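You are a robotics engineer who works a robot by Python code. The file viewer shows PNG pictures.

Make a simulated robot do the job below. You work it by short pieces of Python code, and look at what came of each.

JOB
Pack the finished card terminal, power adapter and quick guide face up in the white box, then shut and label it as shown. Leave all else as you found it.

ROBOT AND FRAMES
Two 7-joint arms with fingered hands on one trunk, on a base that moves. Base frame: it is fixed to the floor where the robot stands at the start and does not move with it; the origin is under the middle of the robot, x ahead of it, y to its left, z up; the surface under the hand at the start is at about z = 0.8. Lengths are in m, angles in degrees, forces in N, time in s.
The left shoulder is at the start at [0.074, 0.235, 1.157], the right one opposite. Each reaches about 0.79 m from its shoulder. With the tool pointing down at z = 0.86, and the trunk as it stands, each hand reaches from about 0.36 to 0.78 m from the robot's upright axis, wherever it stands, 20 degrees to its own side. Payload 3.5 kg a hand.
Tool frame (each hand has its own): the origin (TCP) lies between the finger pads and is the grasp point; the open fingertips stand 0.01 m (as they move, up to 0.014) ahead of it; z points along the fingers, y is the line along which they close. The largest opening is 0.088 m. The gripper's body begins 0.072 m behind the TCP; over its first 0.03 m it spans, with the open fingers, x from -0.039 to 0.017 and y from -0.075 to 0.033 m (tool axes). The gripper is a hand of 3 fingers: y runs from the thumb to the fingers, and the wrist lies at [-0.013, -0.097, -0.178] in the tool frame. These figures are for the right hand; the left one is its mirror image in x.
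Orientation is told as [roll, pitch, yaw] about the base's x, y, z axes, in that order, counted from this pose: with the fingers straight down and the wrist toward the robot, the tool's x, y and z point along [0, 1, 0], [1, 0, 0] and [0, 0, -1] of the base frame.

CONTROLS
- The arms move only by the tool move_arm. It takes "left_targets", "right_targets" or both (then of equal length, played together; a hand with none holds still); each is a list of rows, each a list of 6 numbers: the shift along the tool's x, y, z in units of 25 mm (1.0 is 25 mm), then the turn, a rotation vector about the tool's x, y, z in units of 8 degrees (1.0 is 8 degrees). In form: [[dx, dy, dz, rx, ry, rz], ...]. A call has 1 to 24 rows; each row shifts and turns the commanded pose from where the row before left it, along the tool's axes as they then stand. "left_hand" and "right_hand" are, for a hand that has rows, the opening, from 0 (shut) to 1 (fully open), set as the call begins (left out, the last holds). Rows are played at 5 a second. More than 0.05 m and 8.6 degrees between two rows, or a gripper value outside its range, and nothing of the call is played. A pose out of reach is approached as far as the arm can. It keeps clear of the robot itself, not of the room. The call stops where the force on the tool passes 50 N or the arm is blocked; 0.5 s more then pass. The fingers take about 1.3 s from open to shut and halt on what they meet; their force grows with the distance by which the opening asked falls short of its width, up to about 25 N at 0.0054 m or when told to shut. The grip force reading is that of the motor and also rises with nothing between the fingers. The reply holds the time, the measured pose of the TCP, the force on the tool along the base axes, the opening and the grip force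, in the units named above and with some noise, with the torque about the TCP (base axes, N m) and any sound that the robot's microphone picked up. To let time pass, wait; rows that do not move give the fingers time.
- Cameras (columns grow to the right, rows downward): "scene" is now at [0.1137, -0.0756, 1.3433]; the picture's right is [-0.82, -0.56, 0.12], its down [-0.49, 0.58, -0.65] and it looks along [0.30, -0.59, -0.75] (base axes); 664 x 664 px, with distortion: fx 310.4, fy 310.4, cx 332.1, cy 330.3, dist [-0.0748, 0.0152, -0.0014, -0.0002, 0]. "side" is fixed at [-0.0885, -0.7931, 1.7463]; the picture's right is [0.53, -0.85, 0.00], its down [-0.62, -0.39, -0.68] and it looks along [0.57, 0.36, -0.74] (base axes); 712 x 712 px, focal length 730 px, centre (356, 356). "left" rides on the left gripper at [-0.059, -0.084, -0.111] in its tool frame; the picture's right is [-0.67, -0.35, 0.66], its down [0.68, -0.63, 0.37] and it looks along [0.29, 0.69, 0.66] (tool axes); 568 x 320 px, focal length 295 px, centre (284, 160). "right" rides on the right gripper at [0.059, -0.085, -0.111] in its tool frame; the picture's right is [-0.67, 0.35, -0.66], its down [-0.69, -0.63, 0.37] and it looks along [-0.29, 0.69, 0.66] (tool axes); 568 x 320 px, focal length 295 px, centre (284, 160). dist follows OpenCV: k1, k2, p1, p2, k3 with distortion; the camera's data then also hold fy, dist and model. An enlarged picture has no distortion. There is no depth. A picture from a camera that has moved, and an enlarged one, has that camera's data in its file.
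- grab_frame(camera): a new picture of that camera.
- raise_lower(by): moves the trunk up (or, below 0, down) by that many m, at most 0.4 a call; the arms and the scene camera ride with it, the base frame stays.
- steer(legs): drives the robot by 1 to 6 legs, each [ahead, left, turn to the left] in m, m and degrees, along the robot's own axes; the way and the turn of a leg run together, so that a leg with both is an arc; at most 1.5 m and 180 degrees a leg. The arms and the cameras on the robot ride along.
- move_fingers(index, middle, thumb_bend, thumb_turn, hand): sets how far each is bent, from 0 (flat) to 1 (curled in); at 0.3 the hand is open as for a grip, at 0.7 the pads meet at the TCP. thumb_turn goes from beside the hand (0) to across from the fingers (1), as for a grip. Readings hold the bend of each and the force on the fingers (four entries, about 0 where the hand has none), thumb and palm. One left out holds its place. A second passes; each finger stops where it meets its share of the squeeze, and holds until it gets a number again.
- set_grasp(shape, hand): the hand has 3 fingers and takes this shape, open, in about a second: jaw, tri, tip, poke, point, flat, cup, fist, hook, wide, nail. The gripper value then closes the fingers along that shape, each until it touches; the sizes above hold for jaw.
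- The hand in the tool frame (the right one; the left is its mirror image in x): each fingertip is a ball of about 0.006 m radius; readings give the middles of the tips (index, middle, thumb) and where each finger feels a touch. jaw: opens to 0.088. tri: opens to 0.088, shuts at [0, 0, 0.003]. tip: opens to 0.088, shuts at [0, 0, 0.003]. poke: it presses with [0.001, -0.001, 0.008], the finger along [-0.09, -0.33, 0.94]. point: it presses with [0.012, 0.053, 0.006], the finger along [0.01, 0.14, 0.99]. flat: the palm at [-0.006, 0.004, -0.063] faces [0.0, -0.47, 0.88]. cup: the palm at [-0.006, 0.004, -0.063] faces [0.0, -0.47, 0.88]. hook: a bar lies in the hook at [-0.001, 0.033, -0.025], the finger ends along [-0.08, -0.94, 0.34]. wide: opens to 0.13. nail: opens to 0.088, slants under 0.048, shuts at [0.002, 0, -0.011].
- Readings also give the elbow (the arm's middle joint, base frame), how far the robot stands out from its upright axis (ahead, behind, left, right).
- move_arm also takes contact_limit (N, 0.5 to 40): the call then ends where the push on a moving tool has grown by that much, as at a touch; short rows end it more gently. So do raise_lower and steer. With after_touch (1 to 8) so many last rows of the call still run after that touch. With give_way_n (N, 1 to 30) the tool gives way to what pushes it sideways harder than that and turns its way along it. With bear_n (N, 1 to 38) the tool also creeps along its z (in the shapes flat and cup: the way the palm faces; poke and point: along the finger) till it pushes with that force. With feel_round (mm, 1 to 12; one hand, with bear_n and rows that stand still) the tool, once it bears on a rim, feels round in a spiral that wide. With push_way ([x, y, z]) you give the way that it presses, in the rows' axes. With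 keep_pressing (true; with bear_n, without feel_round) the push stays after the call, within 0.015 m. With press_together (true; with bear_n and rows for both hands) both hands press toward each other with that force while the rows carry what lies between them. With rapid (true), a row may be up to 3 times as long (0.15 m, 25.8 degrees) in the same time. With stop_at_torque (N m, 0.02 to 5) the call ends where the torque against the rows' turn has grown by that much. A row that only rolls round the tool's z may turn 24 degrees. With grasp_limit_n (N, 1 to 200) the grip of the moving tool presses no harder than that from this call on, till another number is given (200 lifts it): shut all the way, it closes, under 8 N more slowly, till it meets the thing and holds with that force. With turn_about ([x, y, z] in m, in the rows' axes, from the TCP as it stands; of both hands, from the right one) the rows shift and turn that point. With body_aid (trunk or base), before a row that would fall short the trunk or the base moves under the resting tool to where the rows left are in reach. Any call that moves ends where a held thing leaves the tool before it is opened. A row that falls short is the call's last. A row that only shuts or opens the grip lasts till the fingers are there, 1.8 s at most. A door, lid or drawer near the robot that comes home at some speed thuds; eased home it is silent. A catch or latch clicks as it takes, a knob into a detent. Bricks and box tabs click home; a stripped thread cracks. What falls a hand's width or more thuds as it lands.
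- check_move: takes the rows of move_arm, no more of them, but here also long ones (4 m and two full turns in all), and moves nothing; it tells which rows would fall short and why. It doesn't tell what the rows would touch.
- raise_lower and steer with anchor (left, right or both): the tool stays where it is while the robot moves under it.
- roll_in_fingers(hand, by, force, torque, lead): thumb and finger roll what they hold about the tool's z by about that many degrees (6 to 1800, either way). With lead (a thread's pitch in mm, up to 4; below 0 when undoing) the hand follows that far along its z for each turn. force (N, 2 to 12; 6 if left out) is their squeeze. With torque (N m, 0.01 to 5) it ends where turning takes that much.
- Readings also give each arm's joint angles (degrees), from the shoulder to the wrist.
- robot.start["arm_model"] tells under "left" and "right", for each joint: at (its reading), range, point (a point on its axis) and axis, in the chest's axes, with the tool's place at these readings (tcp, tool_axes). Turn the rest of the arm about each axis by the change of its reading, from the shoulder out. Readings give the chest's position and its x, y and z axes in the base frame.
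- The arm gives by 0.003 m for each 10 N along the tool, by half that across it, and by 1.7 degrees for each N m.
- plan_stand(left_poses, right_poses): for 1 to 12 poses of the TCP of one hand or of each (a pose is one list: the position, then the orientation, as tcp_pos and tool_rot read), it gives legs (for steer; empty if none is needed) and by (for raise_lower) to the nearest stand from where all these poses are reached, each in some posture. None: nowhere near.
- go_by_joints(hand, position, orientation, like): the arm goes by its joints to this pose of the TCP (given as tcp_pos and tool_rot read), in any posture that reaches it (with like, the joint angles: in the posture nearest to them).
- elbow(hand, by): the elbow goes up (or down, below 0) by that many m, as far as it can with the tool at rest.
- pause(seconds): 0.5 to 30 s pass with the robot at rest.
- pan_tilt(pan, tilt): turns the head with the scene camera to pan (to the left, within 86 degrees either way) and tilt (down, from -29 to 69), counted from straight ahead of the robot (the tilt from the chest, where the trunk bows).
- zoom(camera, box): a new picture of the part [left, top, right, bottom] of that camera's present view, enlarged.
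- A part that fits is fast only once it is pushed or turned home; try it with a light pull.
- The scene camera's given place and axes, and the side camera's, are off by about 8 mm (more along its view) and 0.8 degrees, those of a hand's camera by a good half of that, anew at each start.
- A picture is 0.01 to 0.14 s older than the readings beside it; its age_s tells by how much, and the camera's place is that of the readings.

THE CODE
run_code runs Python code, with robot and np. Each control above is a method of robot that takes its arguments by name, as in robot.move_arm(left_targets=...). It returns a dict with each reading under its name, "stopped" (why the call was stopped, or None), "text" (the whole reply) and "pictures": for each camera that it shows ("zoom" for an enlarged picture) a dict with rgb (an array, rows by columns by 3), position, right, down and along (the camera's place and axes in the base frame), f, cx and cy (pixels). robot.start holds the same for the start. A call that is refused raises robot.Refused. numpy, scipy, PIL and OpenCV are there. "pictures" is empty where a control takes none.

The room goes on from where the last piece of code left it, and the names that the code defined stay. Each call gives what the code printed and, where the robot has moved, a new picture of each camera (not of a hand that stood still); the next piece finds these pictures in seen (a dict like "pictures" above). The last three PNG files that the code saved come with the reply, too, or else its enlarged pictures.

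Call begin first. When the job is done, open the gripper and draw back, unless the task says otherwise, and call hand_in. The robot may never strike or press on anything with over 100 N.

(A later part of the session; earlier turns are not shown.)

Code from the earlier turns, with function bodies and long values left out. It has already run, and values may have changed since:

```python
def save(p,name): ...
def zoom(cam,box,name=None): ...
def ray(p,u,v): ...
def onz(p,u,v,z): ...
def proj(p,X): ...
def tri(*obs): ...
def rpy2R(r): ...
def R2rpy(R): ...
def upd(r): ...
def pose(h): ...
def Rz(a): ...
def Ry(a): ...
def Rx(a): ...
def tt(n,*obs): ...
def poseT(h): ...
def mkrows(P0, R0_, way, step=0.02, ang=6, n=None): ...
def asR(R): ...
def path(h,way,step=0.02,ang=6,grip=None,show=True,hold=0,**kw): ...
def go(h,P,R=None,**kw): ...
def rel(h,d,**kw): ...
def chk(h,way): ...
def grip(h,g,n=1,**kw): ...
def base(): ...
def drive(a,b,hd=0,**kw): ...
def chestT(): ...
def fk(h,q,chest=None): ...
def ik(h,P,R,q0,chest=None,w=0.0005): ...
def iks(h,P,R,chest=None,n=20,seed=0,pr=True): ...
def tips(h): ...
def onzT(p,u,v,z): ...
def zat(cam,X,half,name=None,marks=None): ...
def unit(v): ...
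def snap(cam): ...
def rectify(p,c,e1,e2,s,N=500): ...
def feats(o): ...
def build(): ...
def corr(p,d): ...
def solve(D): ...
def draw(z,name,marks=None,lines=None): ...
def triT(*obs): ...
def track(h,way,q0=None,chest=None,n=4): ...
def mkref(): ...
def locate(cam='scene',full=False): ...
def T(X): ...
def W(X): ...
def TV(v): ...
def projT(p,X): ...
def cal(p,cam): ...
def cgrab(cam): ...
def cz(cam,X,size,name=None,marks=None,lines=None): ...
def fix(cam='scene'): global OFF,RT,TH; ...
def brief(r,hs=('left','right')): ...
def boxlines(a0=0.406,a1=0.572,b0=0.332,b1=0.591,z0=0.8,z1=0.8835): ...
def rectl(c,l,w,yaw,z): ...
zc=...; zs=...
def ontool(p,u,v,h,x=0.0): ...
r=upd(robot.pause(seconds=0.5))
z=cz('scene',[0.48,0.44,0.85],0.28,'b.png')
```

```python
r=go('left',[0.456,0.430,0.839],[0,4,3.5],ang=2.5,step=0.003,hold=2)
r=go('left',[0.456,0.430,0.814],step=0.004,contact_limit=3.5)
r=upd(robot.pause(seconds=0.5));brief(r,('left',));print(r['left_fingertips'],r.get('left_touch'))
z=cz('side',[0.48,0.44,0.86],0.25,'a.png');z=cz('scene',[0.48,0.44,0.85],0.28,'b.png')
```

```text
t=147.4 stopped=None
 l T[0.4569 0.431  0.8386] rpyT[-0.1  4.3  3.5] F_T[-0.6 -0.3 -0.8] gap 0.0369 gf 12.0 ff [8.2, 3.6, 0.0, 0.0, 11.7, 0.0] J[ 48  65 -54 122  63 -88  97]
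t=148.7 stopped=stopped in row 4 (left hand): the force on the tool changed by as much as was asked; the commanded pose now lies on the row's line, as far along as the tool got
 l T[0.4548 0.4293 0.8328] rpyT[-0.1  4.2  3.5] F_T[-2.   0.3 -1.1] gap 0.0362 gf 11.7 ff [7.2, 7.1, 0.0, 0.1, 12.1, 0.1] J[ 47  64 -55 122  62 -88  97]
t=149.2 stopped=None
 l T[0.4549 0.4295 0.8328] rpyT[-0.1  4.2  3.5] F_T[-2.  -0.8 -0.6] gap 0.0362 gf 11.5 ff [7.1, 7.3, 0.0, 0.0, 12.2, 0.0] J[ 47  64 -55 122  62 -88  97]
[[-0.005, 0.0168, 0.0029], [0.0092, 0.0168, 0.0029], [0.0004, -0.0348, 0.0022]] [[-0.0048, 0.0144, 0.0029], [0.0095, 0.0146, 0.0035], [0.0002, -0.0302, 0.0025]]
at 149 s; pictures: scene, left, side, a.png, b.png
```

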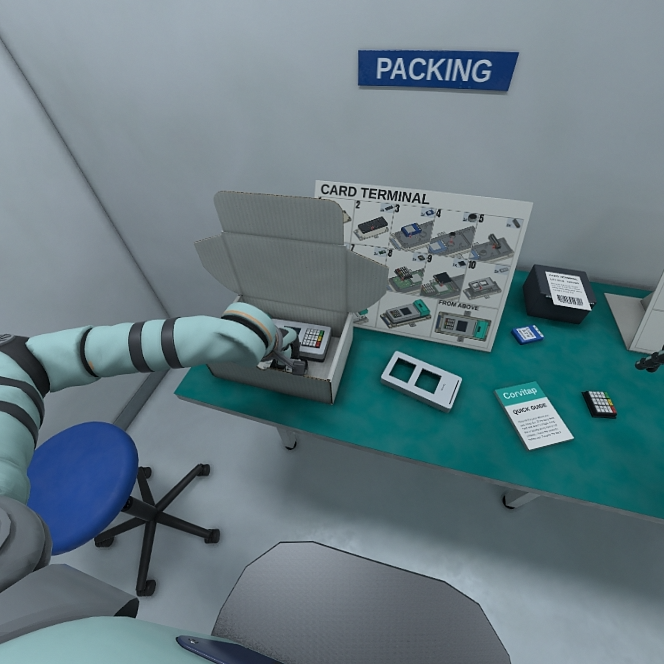

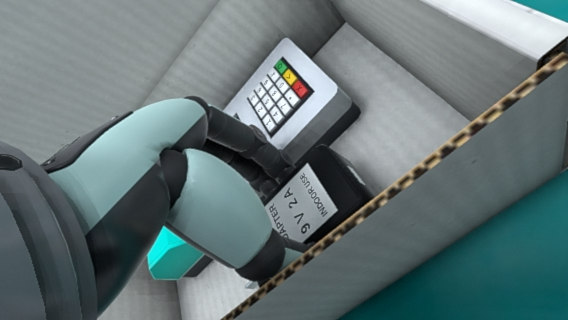

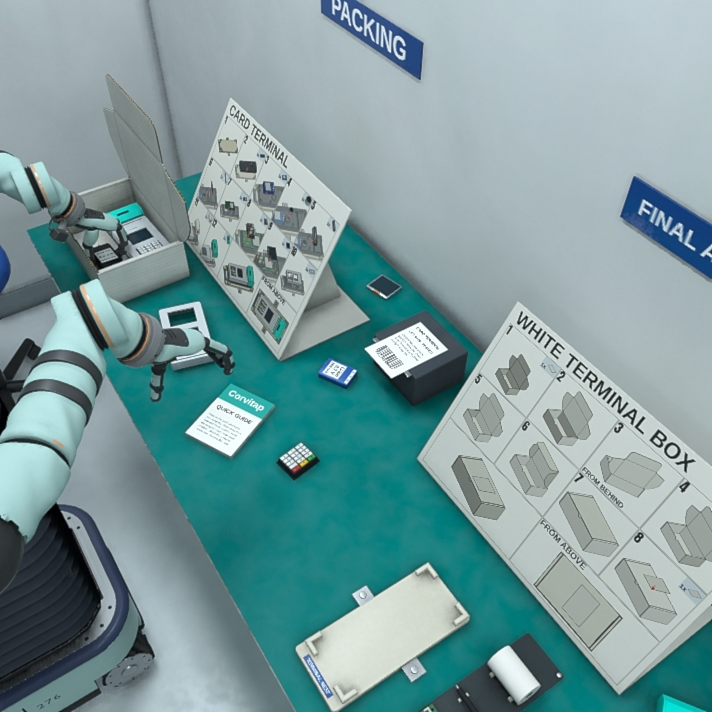

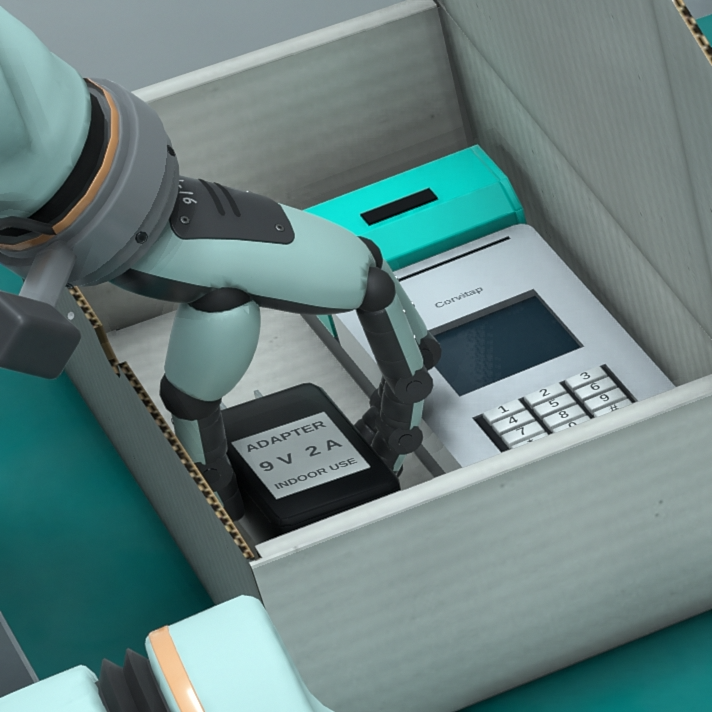

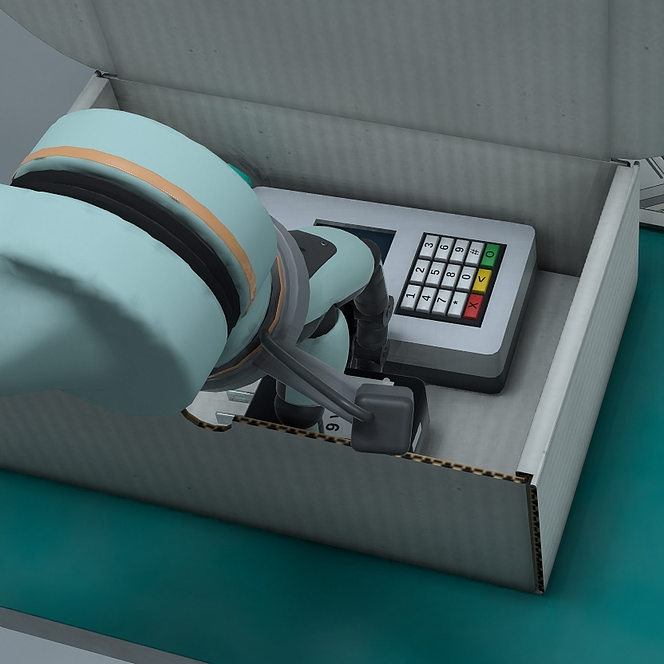

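```python
r=go('left',[0.453,0.427,0.834],[0,4,18],ang=3,hold=2)
r=go('left',[0.453,0.427,0.814],step=0.004,contact_limit=3.5)
r=upd(robot.pause(seconds=0.5));brief(r,('left',));print(r['left_fingertips'],r.get('left_touch'))
z=cz('side',[0.48,0.44,0.86],0.25,'a.png');z=cz('scene',[0.48,0.44,0.85],0.28,'b.png')
```

```text
t=150.8 stopped=None
 l T[0.4512 0.4269 0.8342] rpyT[ 0.  4. 18.] F_T[ 0.4 -0.3 -0.6] gap 0.0373 gf 12.4 ff [8.5, 3.7, 0.0, 0.0, 12.1, 0.1] J[  48   60  -55  122   65 -104  118]
t=152.2 stopped=stopped in row 5 (left hand): the force on the tool changed by as much as was asked; the commanded pose now lies on the row's line, as far along as the tool got
 l T[0.4555 0.4286 0.8255] rpyT[ 0.1  4.  18.1] F_T[-0.6  1.  -0.9] gap 0.0373 gf 12.2 ff [8.4, 5.0, 0.0, 0.0, 12.5, 0.0] J[  48   60  -56  121   63 -102  118]
t=152.7 stopped=None
 l T[0.4555 0.4283 0.8256] rpyT[ 0.   4.  18.1] F_T[-0.6  0.7 -1.1] gap 0.0373 gf 12.1 ff [8.3, 5.0, 0.1, 0.0, 12.4, 0.1] J[  48   60  -56  121   64 -102  117]
[[-0.0045, 0.0176, 0.0027], [0.0077, 0.0179, 0.0032], [0.0005, -0.0327, 0.003]] [[-0.0052, 0.0142, 0.0026], [0.0086, 0.0141, 0.0031], [-0.0002, -0.0301, 0.0028]]
at 153 s; pictures: scene, left, side, a.png, b.png
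```

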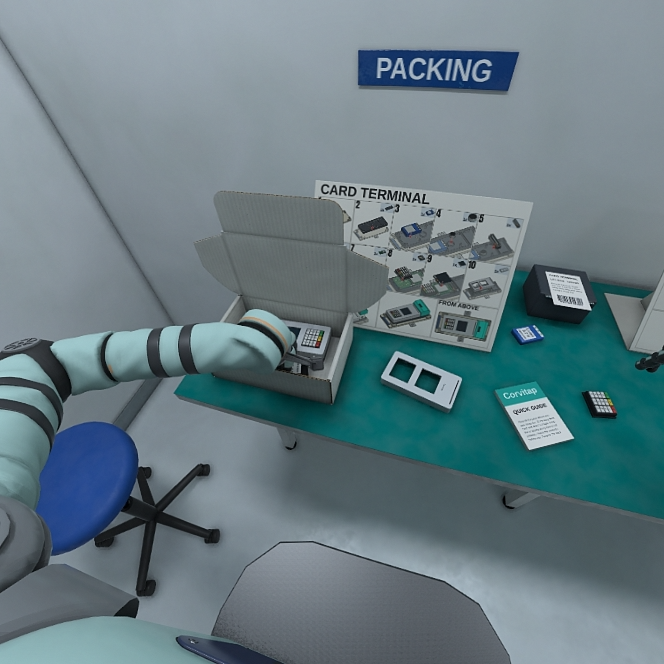

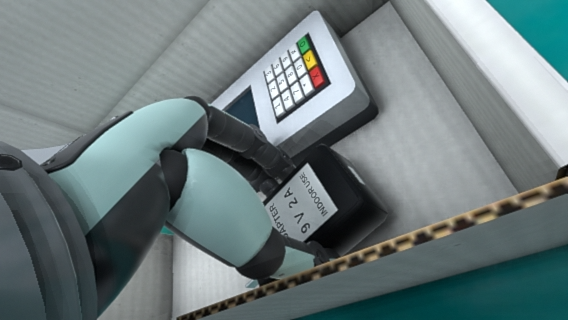

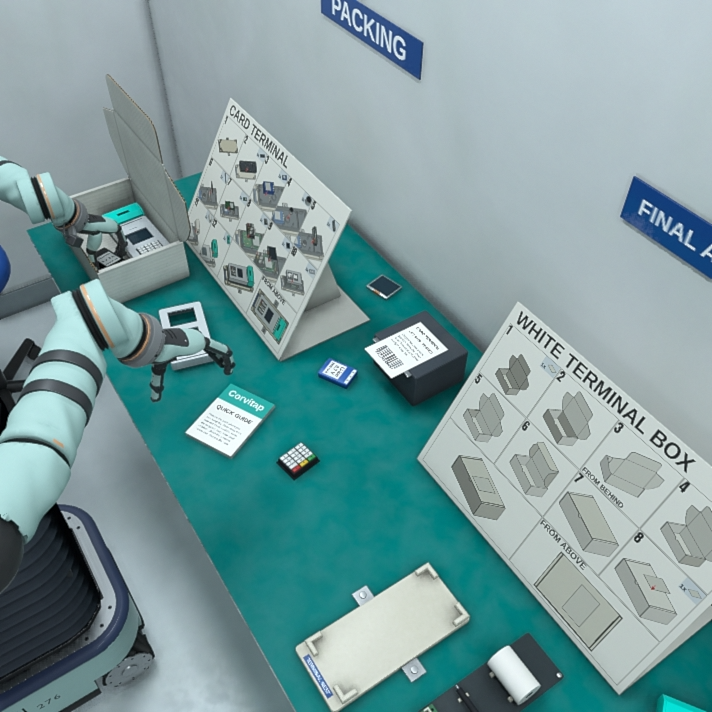

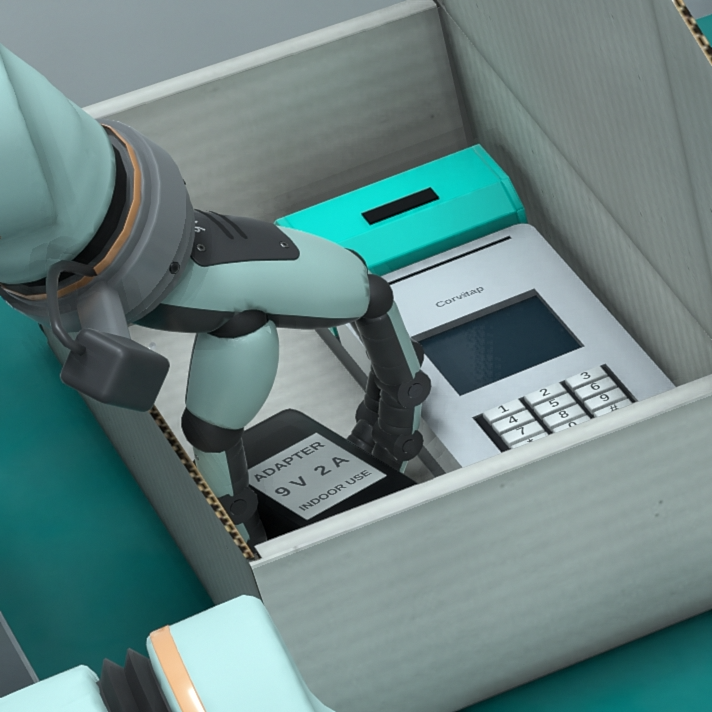

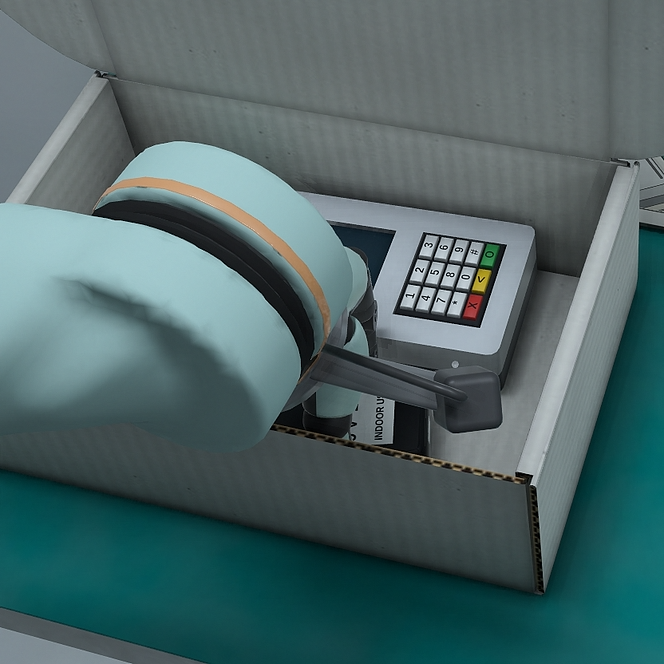

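```python
r=rel('left',[-0.003,0,0],hold=2)
r=rel('left',[0,0,-0.009],step=0.003,contact_limit=3.5)
r=upd(robot.pause(seconds=0.5));brief(r,('left',))
if poseT('left')[0][2]<0.824:
    r=grip('left',0.52,n=8);print(r['left_fingertips'],r.get('left_touch'))
z=cz('side',[0.48,0.44,0.86],0.25,'a.png')
```

```text
t=153.4 stopped=None
 l T[0.4525 0.4269 0.8259] rpyT[ 0.  4. 18.] F_T[-0.4  0.1 -1. ] gap 0.0374 gf 11.7 ff [8.4, 3.7, 0.1, 0.1, 12.2, 0.1] J[  47   60  -56  122   63 -102  118]
t=154.7 stopped=stopped in row 3 (left hand): the force on the tool changed by as much as was asked; the commanded pose now lies on the row's line, as far along as the tool got
 l T[0.4502 0.4278 0.8213] rpyT[ 0.  4. 18.] F_T[-0.3 -0.4 -0.4] gap 0.0374 gf 12.2 ff [8.6, 3.9, 0.0, 0.0, 12.2, 0.1] J[  47   60  -56  121   62 -102  118]
t=155.2 stopped=None
 l T[0.4502 0.4276 0.8211] rpyT[ 0.1  4.  18. ] F_T[-0.1  0.3 -0.3] gap 0.0373 gf 12.3 ff [8.8, 3.8, 0.1, 0.1, 12.4, 0.1] J[  47   60  -56  121   62 -102  118]
t=157.7 stopped=None
 l T[0.4503 0.4276 0.821 ] rpyT[ 0.   3.9 18.1] F_T[0.5 2.3 0.1] gap 0.0470 gf 0.0 ff [0.0, 2.8, 0.1, 0.0, 2.2, 0.0] J[  47   60  -56  121   62 -102  118]
[[-0.0052, 0.0225, 0.0041], [0.0091, 0.0234, 0.0031], [-0.0014, -0.0382, 0.0029]] [None, [0.007, 0.0452, -0.0166], [0.0009, -0.0477, -0.0154]]
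at 158 s; pictures: scene, left, side, a.png
```

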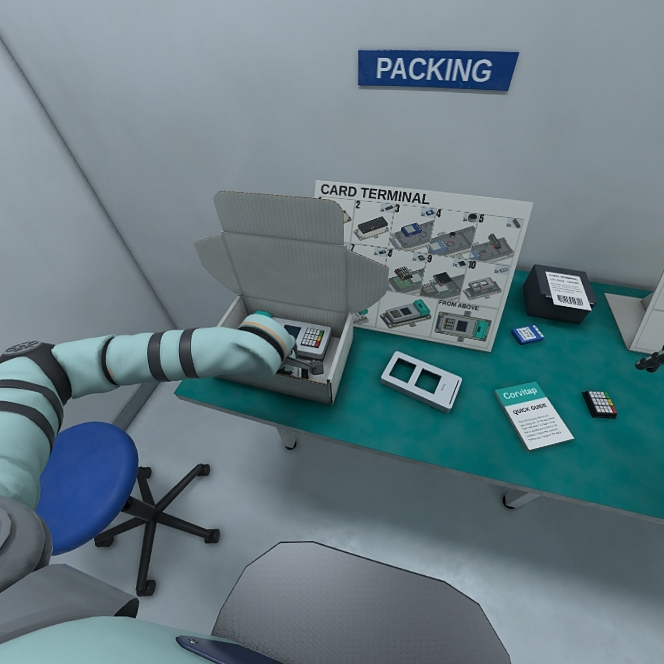

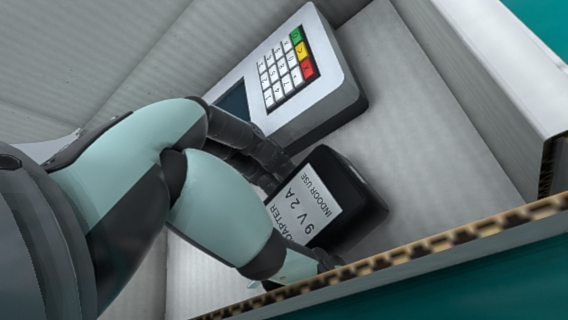

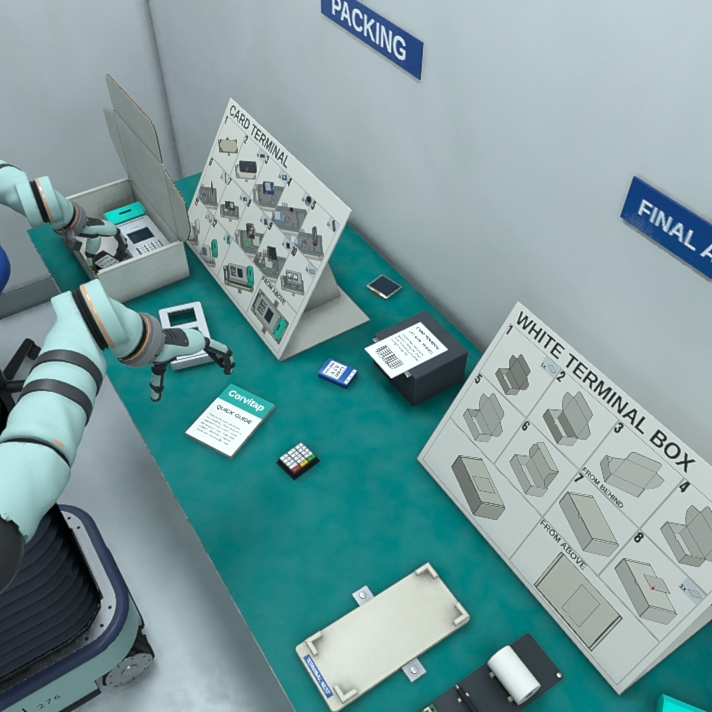

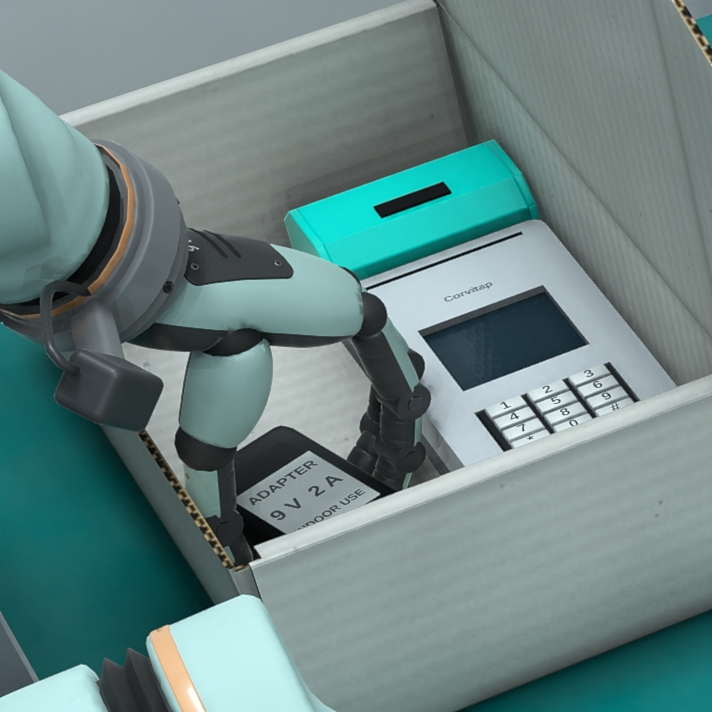

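```python
r=rel('left',[0.001,0,0.025],step=0.005,contact_limit=4)
r=rel('left',[0.008,0,0.06],step=0.008,contact_limit=4)
r=go('left',[0.45,0.52,1.0],[0,0,0],step=0.02)
zs=cz('side',[0.49,0.46,0.86],0.33,'a.png');zc=cz('scene',[0.49,0.46,0.85],0.34,'b.png')
```

```text
t=159.4 stopped=None
 l T[0.4517 0.4277 0.8468] rpyT[-0.   4.1 18. ] F_T[-0.5 -0.1  0.1] gap 0.0457 gf 0.1 ff [0.0, 0.0, 0.0, 0.0, 0.1, 0.1] J[  49   61  -54  124   68 -105  119]
t=162.3 stopped=None
 l T[0.4605 0.4262 0.9054] rpyT[-0.   4.1 18. ] F_T[-0.6  0.7  0.6] gap 0.0453 gf 0.0 ff [0.0, 0.0, 0.0, 0.1, 0.0, 0.0] J[  56   64  -51  126   80 -111  121]
t=164.1 stopped=None
 l T[0.4499 0.5208 1.0003] rpyT[ 0.3 -0.3 -0.1] F_T[ 0.9 -0.3  0.5] gap 0.0455 gf 0.0 ff [0.0, 0.0, 0.0, 0.0, 0.0, 0.0] J[ 45  92 -30 128  90 -79  76]
at 164 s; pictures: scene, left, side, a.png, b.png
```

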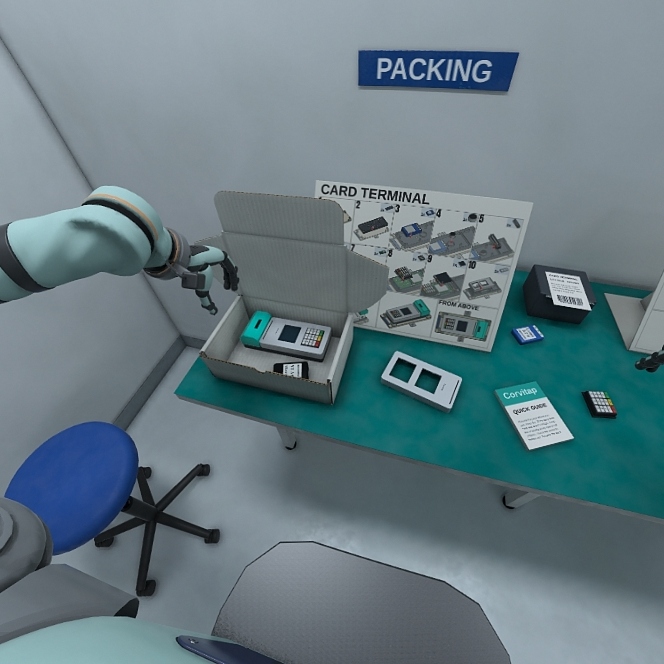

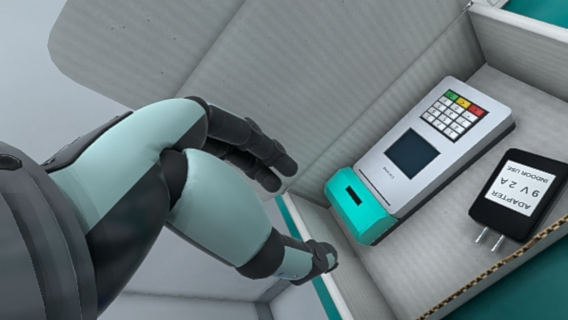

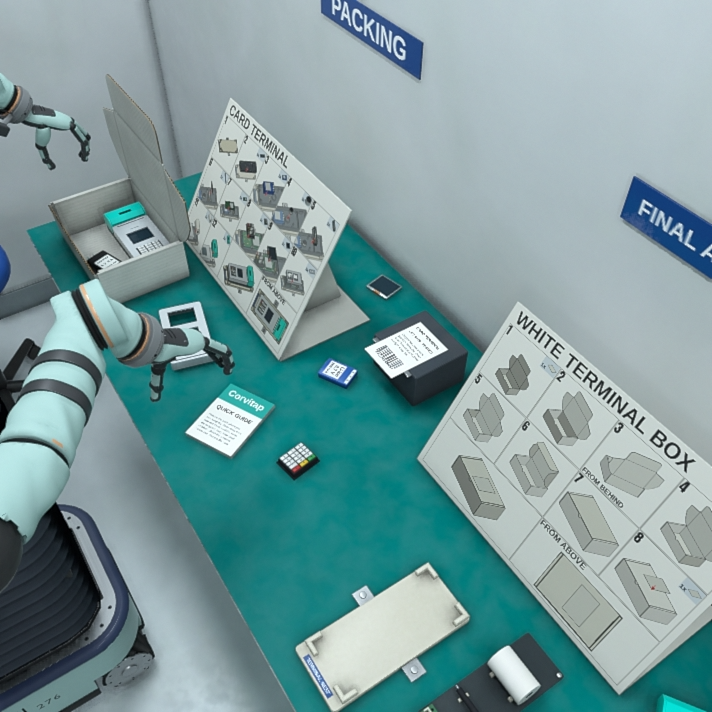

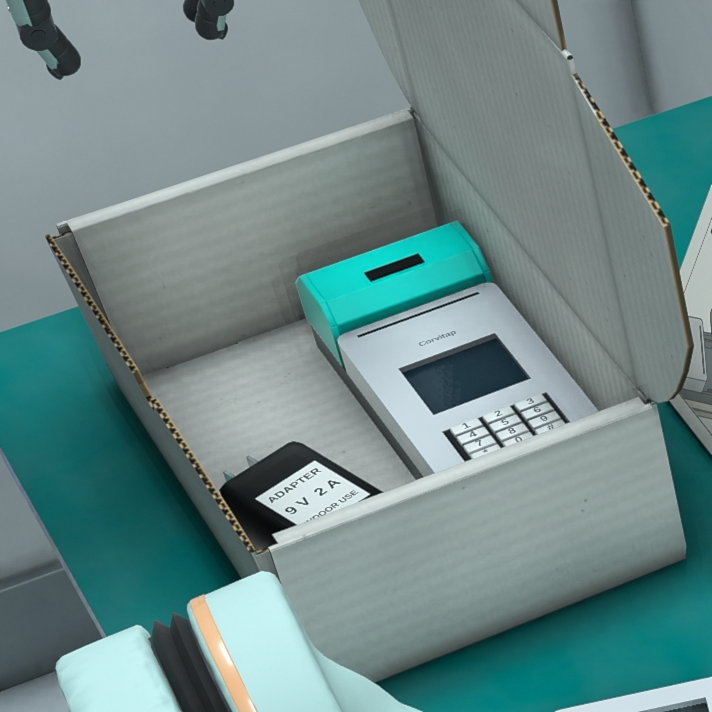

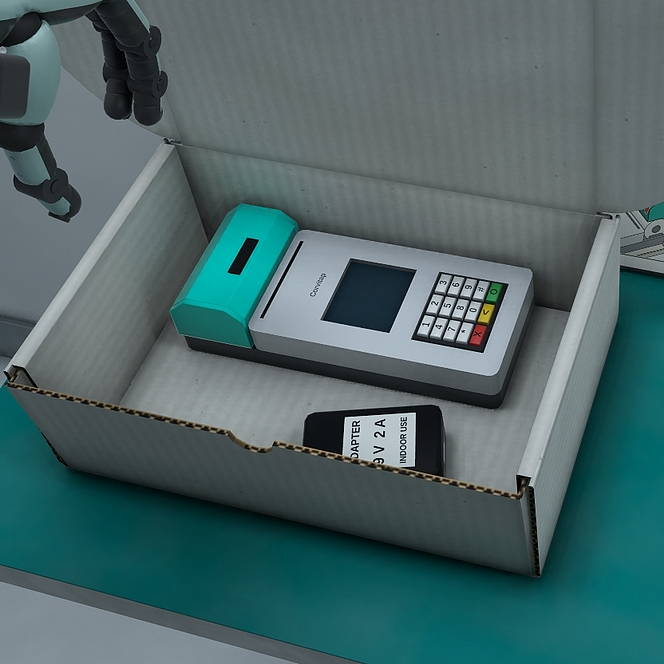

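```python
l1=triT((zs,315,460),(zc,344,418));l2=triT((zs,370,494),(zc,416,413));print(l1,l2,onzT(zs,256,497,l1[0][2]))
for u,v in [(249,329),(497,378),(534,268),(299,228)]: print(onzT(zc,u,v,0.832))
ax=unit((l1[0]-l2[0])*[1,1,0]);nrm=np.array([ax[1],-ax[0],0]);ca=(l1[0]+l2[0])/2-nrm*0.016+ax*0.003;print(ca,np.degrees(np.arctan2(nrm[1],nrm[0])))
r=go('left',[ca[0],ca[1],0.93],[0,0,-78],grip=0.12)
r=go('left',[ca[0],ca[1],0.85],step=0.012,hold=1)
r=go('left',[ca[0],ca[1],0.828],step=0.003,contact_limit=2.5)
print(tips('left'))
z=cz('scene',[0.47,0.44,0.85],0.28,'b.png',tips('left'))
```

```text
(array([0.4564, 0.4471, 0.8262]), [0.0006, 0.0006]) (array([0.4686, 0.4123, 0.8267]), [0.0005, 0.0005]) [0.4269 0.4374 0.8262]
[0.4925 0.5167 0.832 ]
[0.4964 0.3773 0.832 ]
[0.5739 0.381  0.832 ]
[0.5686 0.5215 0.832 ]
[0.4464 0.4272 0.8265] 19.277706515363654
t=167.1 stopped=None
 l T[0.4469 0.426  0.9287] rpyT[ -0.5  -0.5 -78.2] F_T[0.7 0.2 0.4] gap 0.0115 gf 0.1 ff [0.1, 0.0, 0.0, 0.0, 0.0, 0.1] J[ 46  69 -34 108 124 -80 -17]
t=169.1 stopped=None
 l T[0.4472 0.4269 0.8526] rpyT[ -0.4  -0.6 -77.9] F_T[0.  0.7 0.1] gap 0.0115 gf 0.1 ff [0.0, 0.1, 0.0, 0.1, 0.0, 0.1] J[ 40  63 -36 104 116 -75 -24]
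t=171.1 stopped=stopped in row 7 (left hand): the force on the tool changed by as much as was asked; the commanded pose now lies on the row's line, as far along as the tool got
 l T[0.4457 0.4292 0.8383] rpyT[ -0.4  -0.5 -77.9] F_T[-0.2  0.4  1. ] gap 0.0116 gf 0.0 ff [0.0, 0.0, 0.0, 0.0, 1.1, 0.0] J[ 38  62 -36 103 114 -74 -26]
[[0.4429 0.4176 0.8353]
 [0.4569 0.4194 0.8355]
 [0.4436 0.4407 0.8362]]
at 171 s; pictures: scene, left, side, b.png
```

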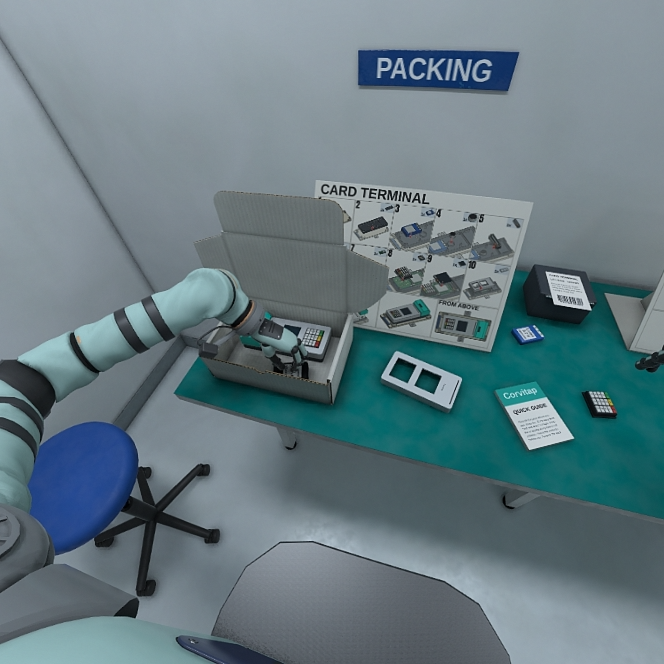

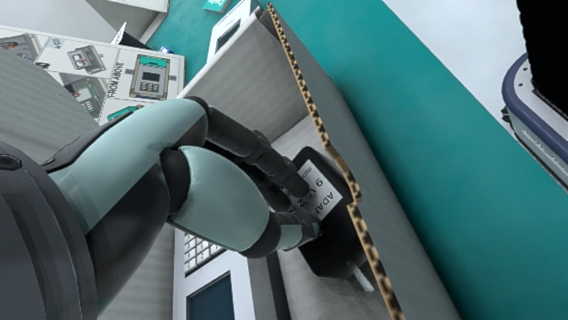

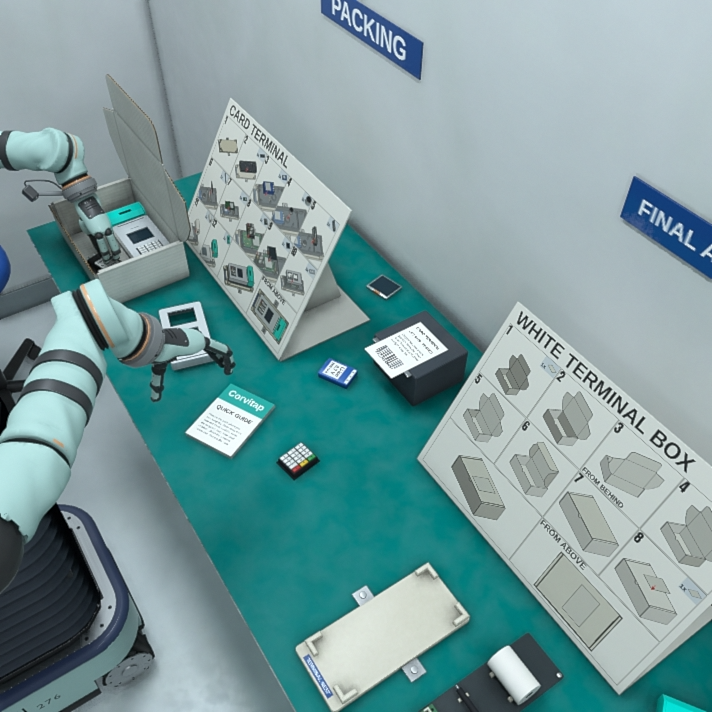

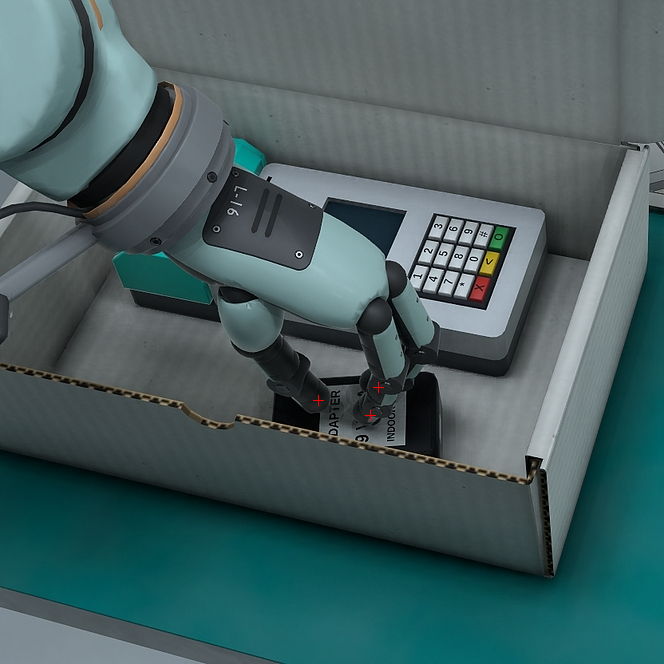

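```python
r=grip('left',0.12,n=3,bear_n=4)
P=poseT('left')[0]
r=go('left',[0.471,0.436,P[2]],[0,0,-95],step=0.003,ang=2,bear_n=4)
r=rel('left',[0,0,0.03],step=0.01,show=False)
r=go('left',[0.46,0.47,0.97],step=0.02,show=False)
r=go('left',[0.45,0.50,1.0],[0,0,-45],step=0.02)
zs=cz('side',[0.49,0.46,0.86],0.33,'a.png');zc=cz('scene',[0.49,0.46,0.85],0.34,'b.png')
```

```text
t=172.1 stopped=None
 l T[0.4455 0.4294 0.8384] rpyT[ -0.4  -0.5 -77.9] F_T[0.6 0.2 3.8] gap 0.0106 gf 0.1 ff [0.0, 0.0, 0.0, 0.0, 4.0, 0.1] J[ 38  62 -36 103 114 -74 -26]
t=174.3 stopped=None
 l T[0.4702 0.4355 0.8395] rpyT[  0.   0. -95.] F_T[-1.6  0.4  6. ] gap 0.0105 gf 0.0 ff [6.1, 0.0, 0.0, 0.0, 0.0, 0.0] J[ 46  56 -38  88 127 -90 -42]
t=179.3 stopped=None
 l T[0.4499 0.4995 0.9999] rpyT[  0.1   0.3 -44.9] F_T[-0.2 -0.7  0.6] gap 0.0113 gf 0.2 ff [0.0, 0.0, 0.0, 0.0, 0.0, 0.0] J[ 45  91 -30 116 118 -65   8]
at 179 s; pictures: scene, left, side, a.png, b.png
```

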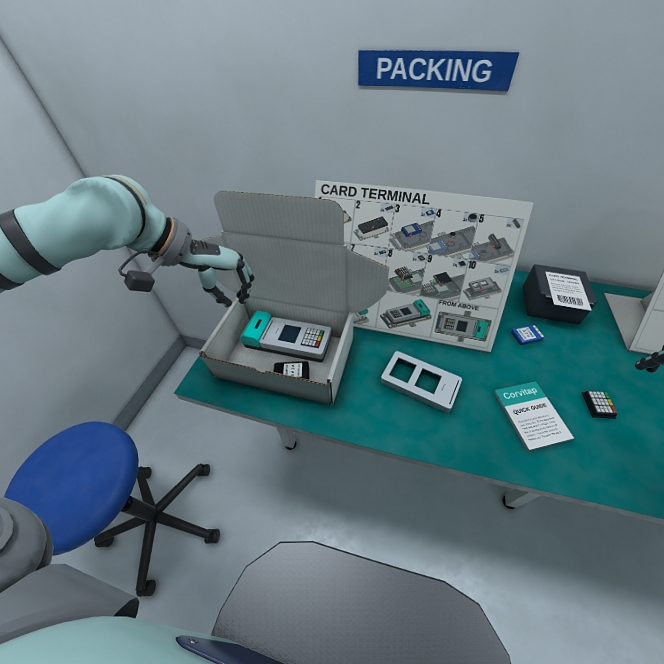

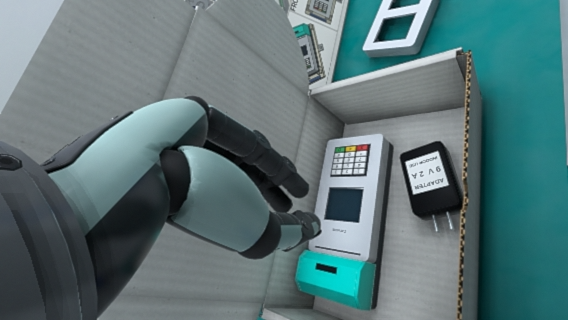

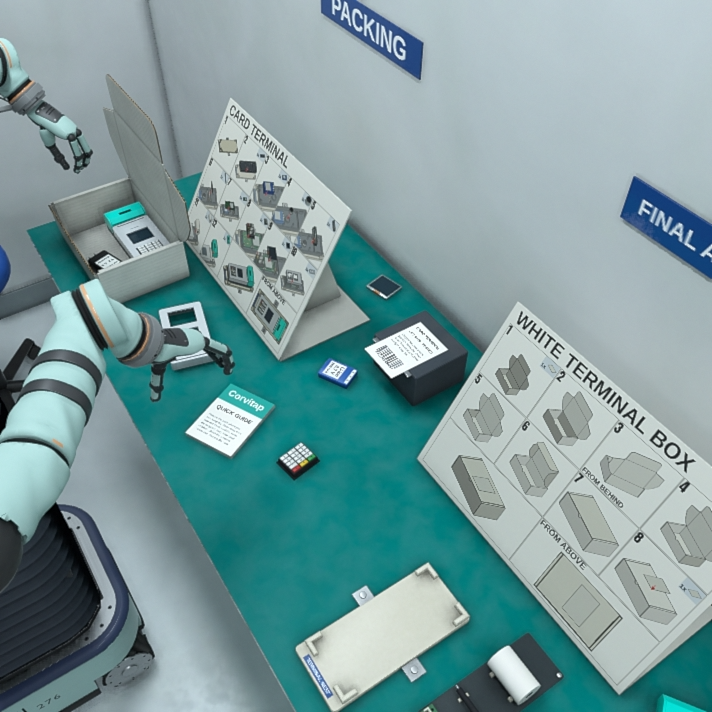

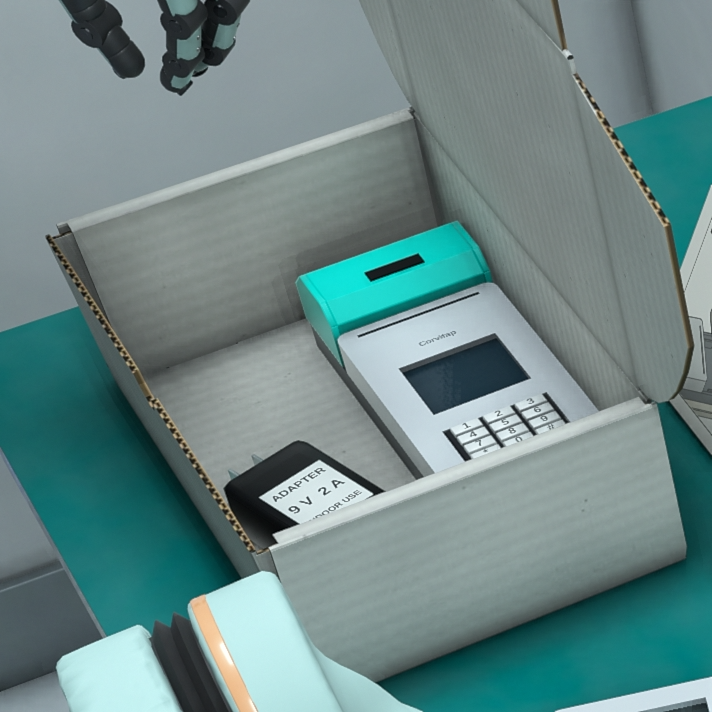

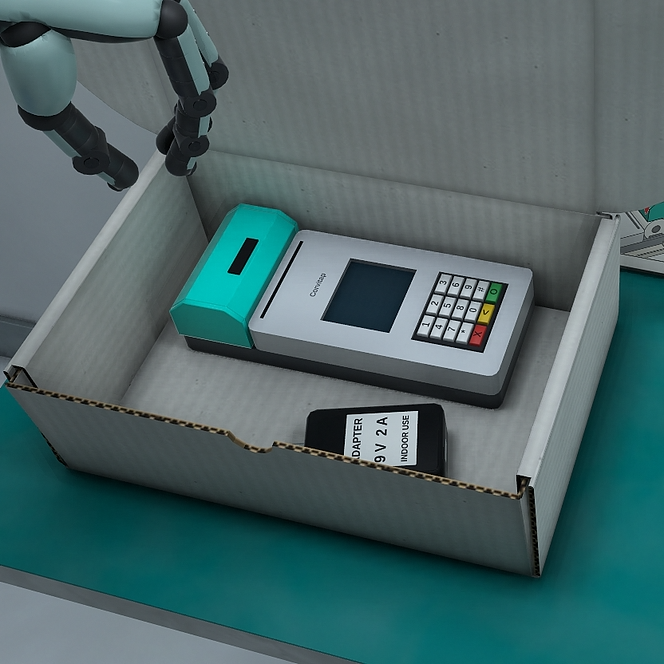

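```python
r=go('left',[0.46,0.415,0.96],[0,0,3],grip=1.0)
for i,t in [(0.3,0.3),(0.12,0.3),(0.12,0.45),(0.12,0.6),(0.12,0.35)]:
    r=upd(robot.move_fingers(index=i,middle=i,thumb_bend=t,hand='left'));print(i,t,r['left_fingertips'],r['left_bend'])
z=cz('side',poseT('left')[0]+[0,0,0.03],0.26,'a.png',tips('left'))
```

```text
t=181.8 stopped=None
 l T[0.4578 0.4147 0.9612] rpyT[-0.1 -0.2  2.9] F_T[-0.2 -0.7  0.1] gap 0.0855 gf 0.0 ff [0.0, 0.0, 0.1, 0.0, 0.0, 0.0] J[  63   72  -51  131   81 -100  105]
0.3 0.3 [[-0.0047, 0.0477, 0.0026], [0.0096, 0.0506, 0.0027], [0.0002, -0.05, 0.0008]] [0.31, 0.3, 0.3, 0.97]
0.12 0.3 [[-0.007, 0.068, -0.009], [0.0096, 0.0703, -0.0028], [0.0006, -0.0505, 0.0009]] [0.13, 0.15, 0.34, 0.98]
0.12 0.45 [[-0.0081, 0.0711, -0.0101], [0.0105, 0.0738, -0.0037], [-0.0009, -0.047, 0.0021]] [0.1, 0.12, 0.33, 0.98]
0.12 0.6 [[-0.008, 0.0704, -0.0088], [0.0105, 0.0738, -0.0037], [-0.0021, -0.0353, 0.0051]] [0.12, 0.12, 0.33, 0.99]
0.12 0.35 [[-0.008, 0.0704, -0.0088], [0.0105, 0.0738, -0.0037], [-0.0013, -0.0457, 0.0022]] [0.11, 0.12, 0.33, 0.98]
at 187 s; pictures: scene, left, side, a.png
```

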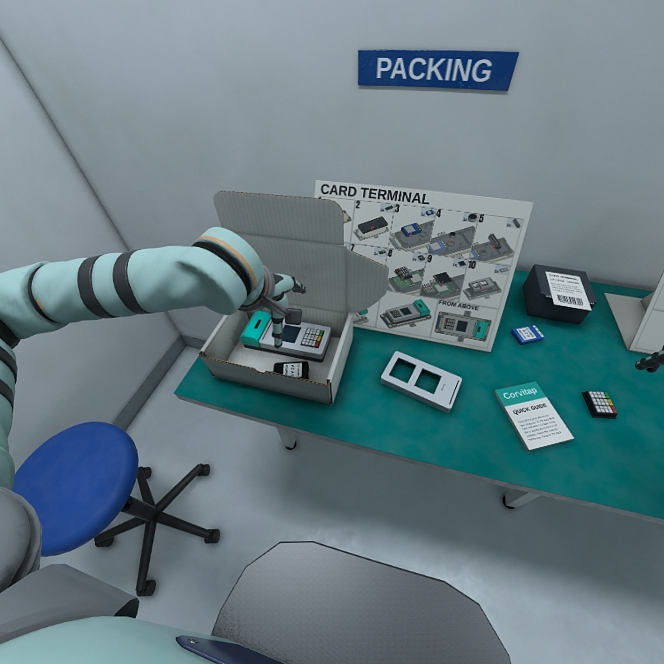

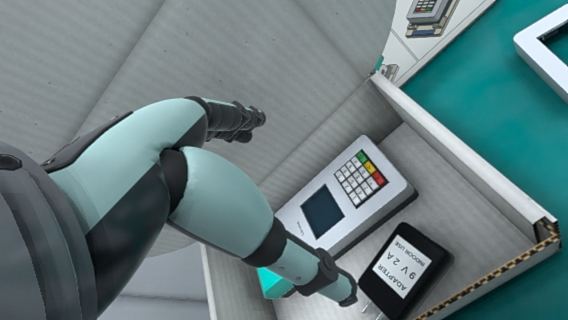

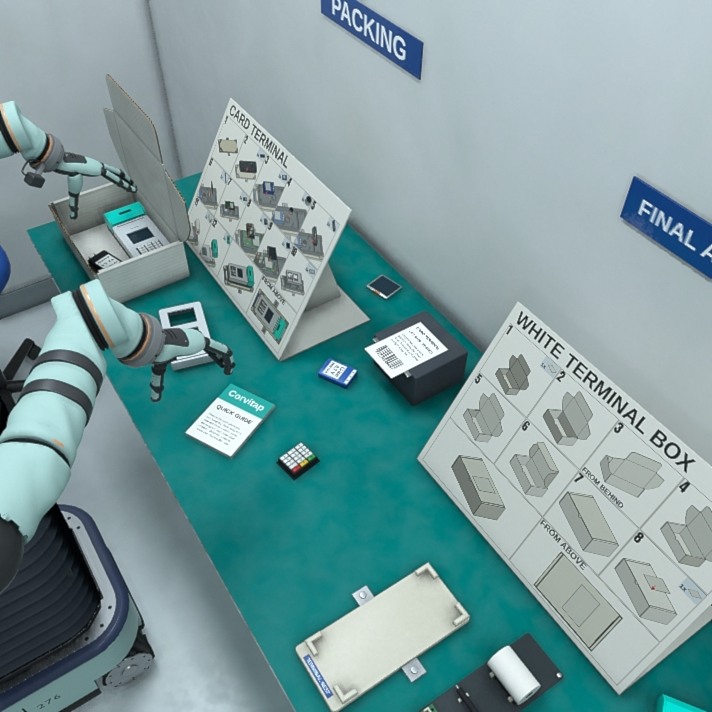

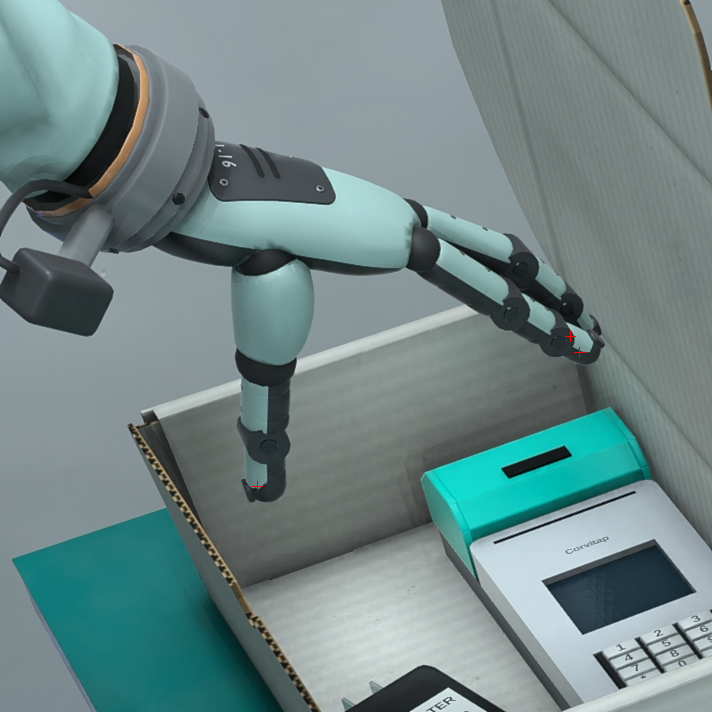

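```python
r=upd(robot.move_fingers(index=0.07,middle=0.06,hand='left'));print(r['left_fingertips'])
Rp=rpy2R([0,-7,2]);tt_=np.array(r['left_fingertips'][2])
def at(tip,R,off): return np.array(tip,float)-R@np.array(off,float)
r=go('left',at([0.420,0.411,0.90],Rp,tt_),Rp,hold=2)
r=go('left',at([0.420,0.411,0.845],Rp,tt_),Rp,step=0.008,contact_limit=3);print(tips('left'))
if not r['stopped']:
    r=go('left',at([0.420,0.411,0.8195],Rp,tt_),Rp,step=0.004,contact_limit=3);print(tips('left'))
if not r['stopped']:
    r=go('left',at([0.438,0.413,0.8195],Rp,tt_),Rp,step=0.003,contact_limit=3);print(tips('left'))
zs=cz('side',[0.49,0.44,0.86],0.28,'a.png');zc=cz('scene',[0.49,0.44,0.85],0.3,'b.png')
```

```text
[[-0.0077, 0.071, -0.0091], [0.0089, 0.0838, -0.0103], [-0.0007, -0.0456, 0.0031]]
t=189.2 stopped=None
 l T[0.4663 0.4133 0.9067] rpyT[ 0.  -7.1  2.1] F_T[-0.7  0.7  0.2] gap 0.1012 gf 0.0 ff [0.0, 0.0, 0.1, 0.0, 0.1, 0.0] J[ 53  68 -53 131  59 -94 105]
t=191.7 stopped=None
 l T[0.4636 0.4141 0.8536] rpyT[-0.  -7.   2.1] F_T[ 0.4  0.6 -0.3] gap 0.1074 gf 0.0 ff [0.0, 0.0, 0.0, 0.0, 0.0, 0.0] J[ 47  64 -56 127  48 -88 104]
[[0.5377 0.4085 0.877 ]
 [0.5452 0.426  0.874 ]
 [0.4188 0.4118 0.845 ]]
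t=193.6 stopped=None
 l T[0.4664 0.4132 0.8279] rpyT[-0.  -7.   2.1] F_T[-0.1  0.5 -0.3] gap 0.1091 gf 0.0 ff [0.0, 0.1, 0.0, 0.0, 0.0, 0.1] J[ 44  62 -58 124  43 -86 103]
[[0.5404 0.4076 0.8513]
 [0.5479 0.4251 0.8483]
 [0.4201 0.4103 0.82  ]]
t=195.3 stopped=None
 l T[0.4804 0.4136 0.8283] rpyT[-0.  -7.   2.1] F_T[0.8 0.5 0. ] gap 0.1107 gf 0.0 ff [0.0, 0.1, 0.1, 0.0, 0.1, 0.0] J[ 46  61 -57 121  44 -84 101]
[[0.5544 0.408  0.8517]
 [0.5619 0.4255 0.8487]
 [0.432  0.4117 0.8196]]
at 195 s; pictures: scene, left, side, a.png, b.png
```

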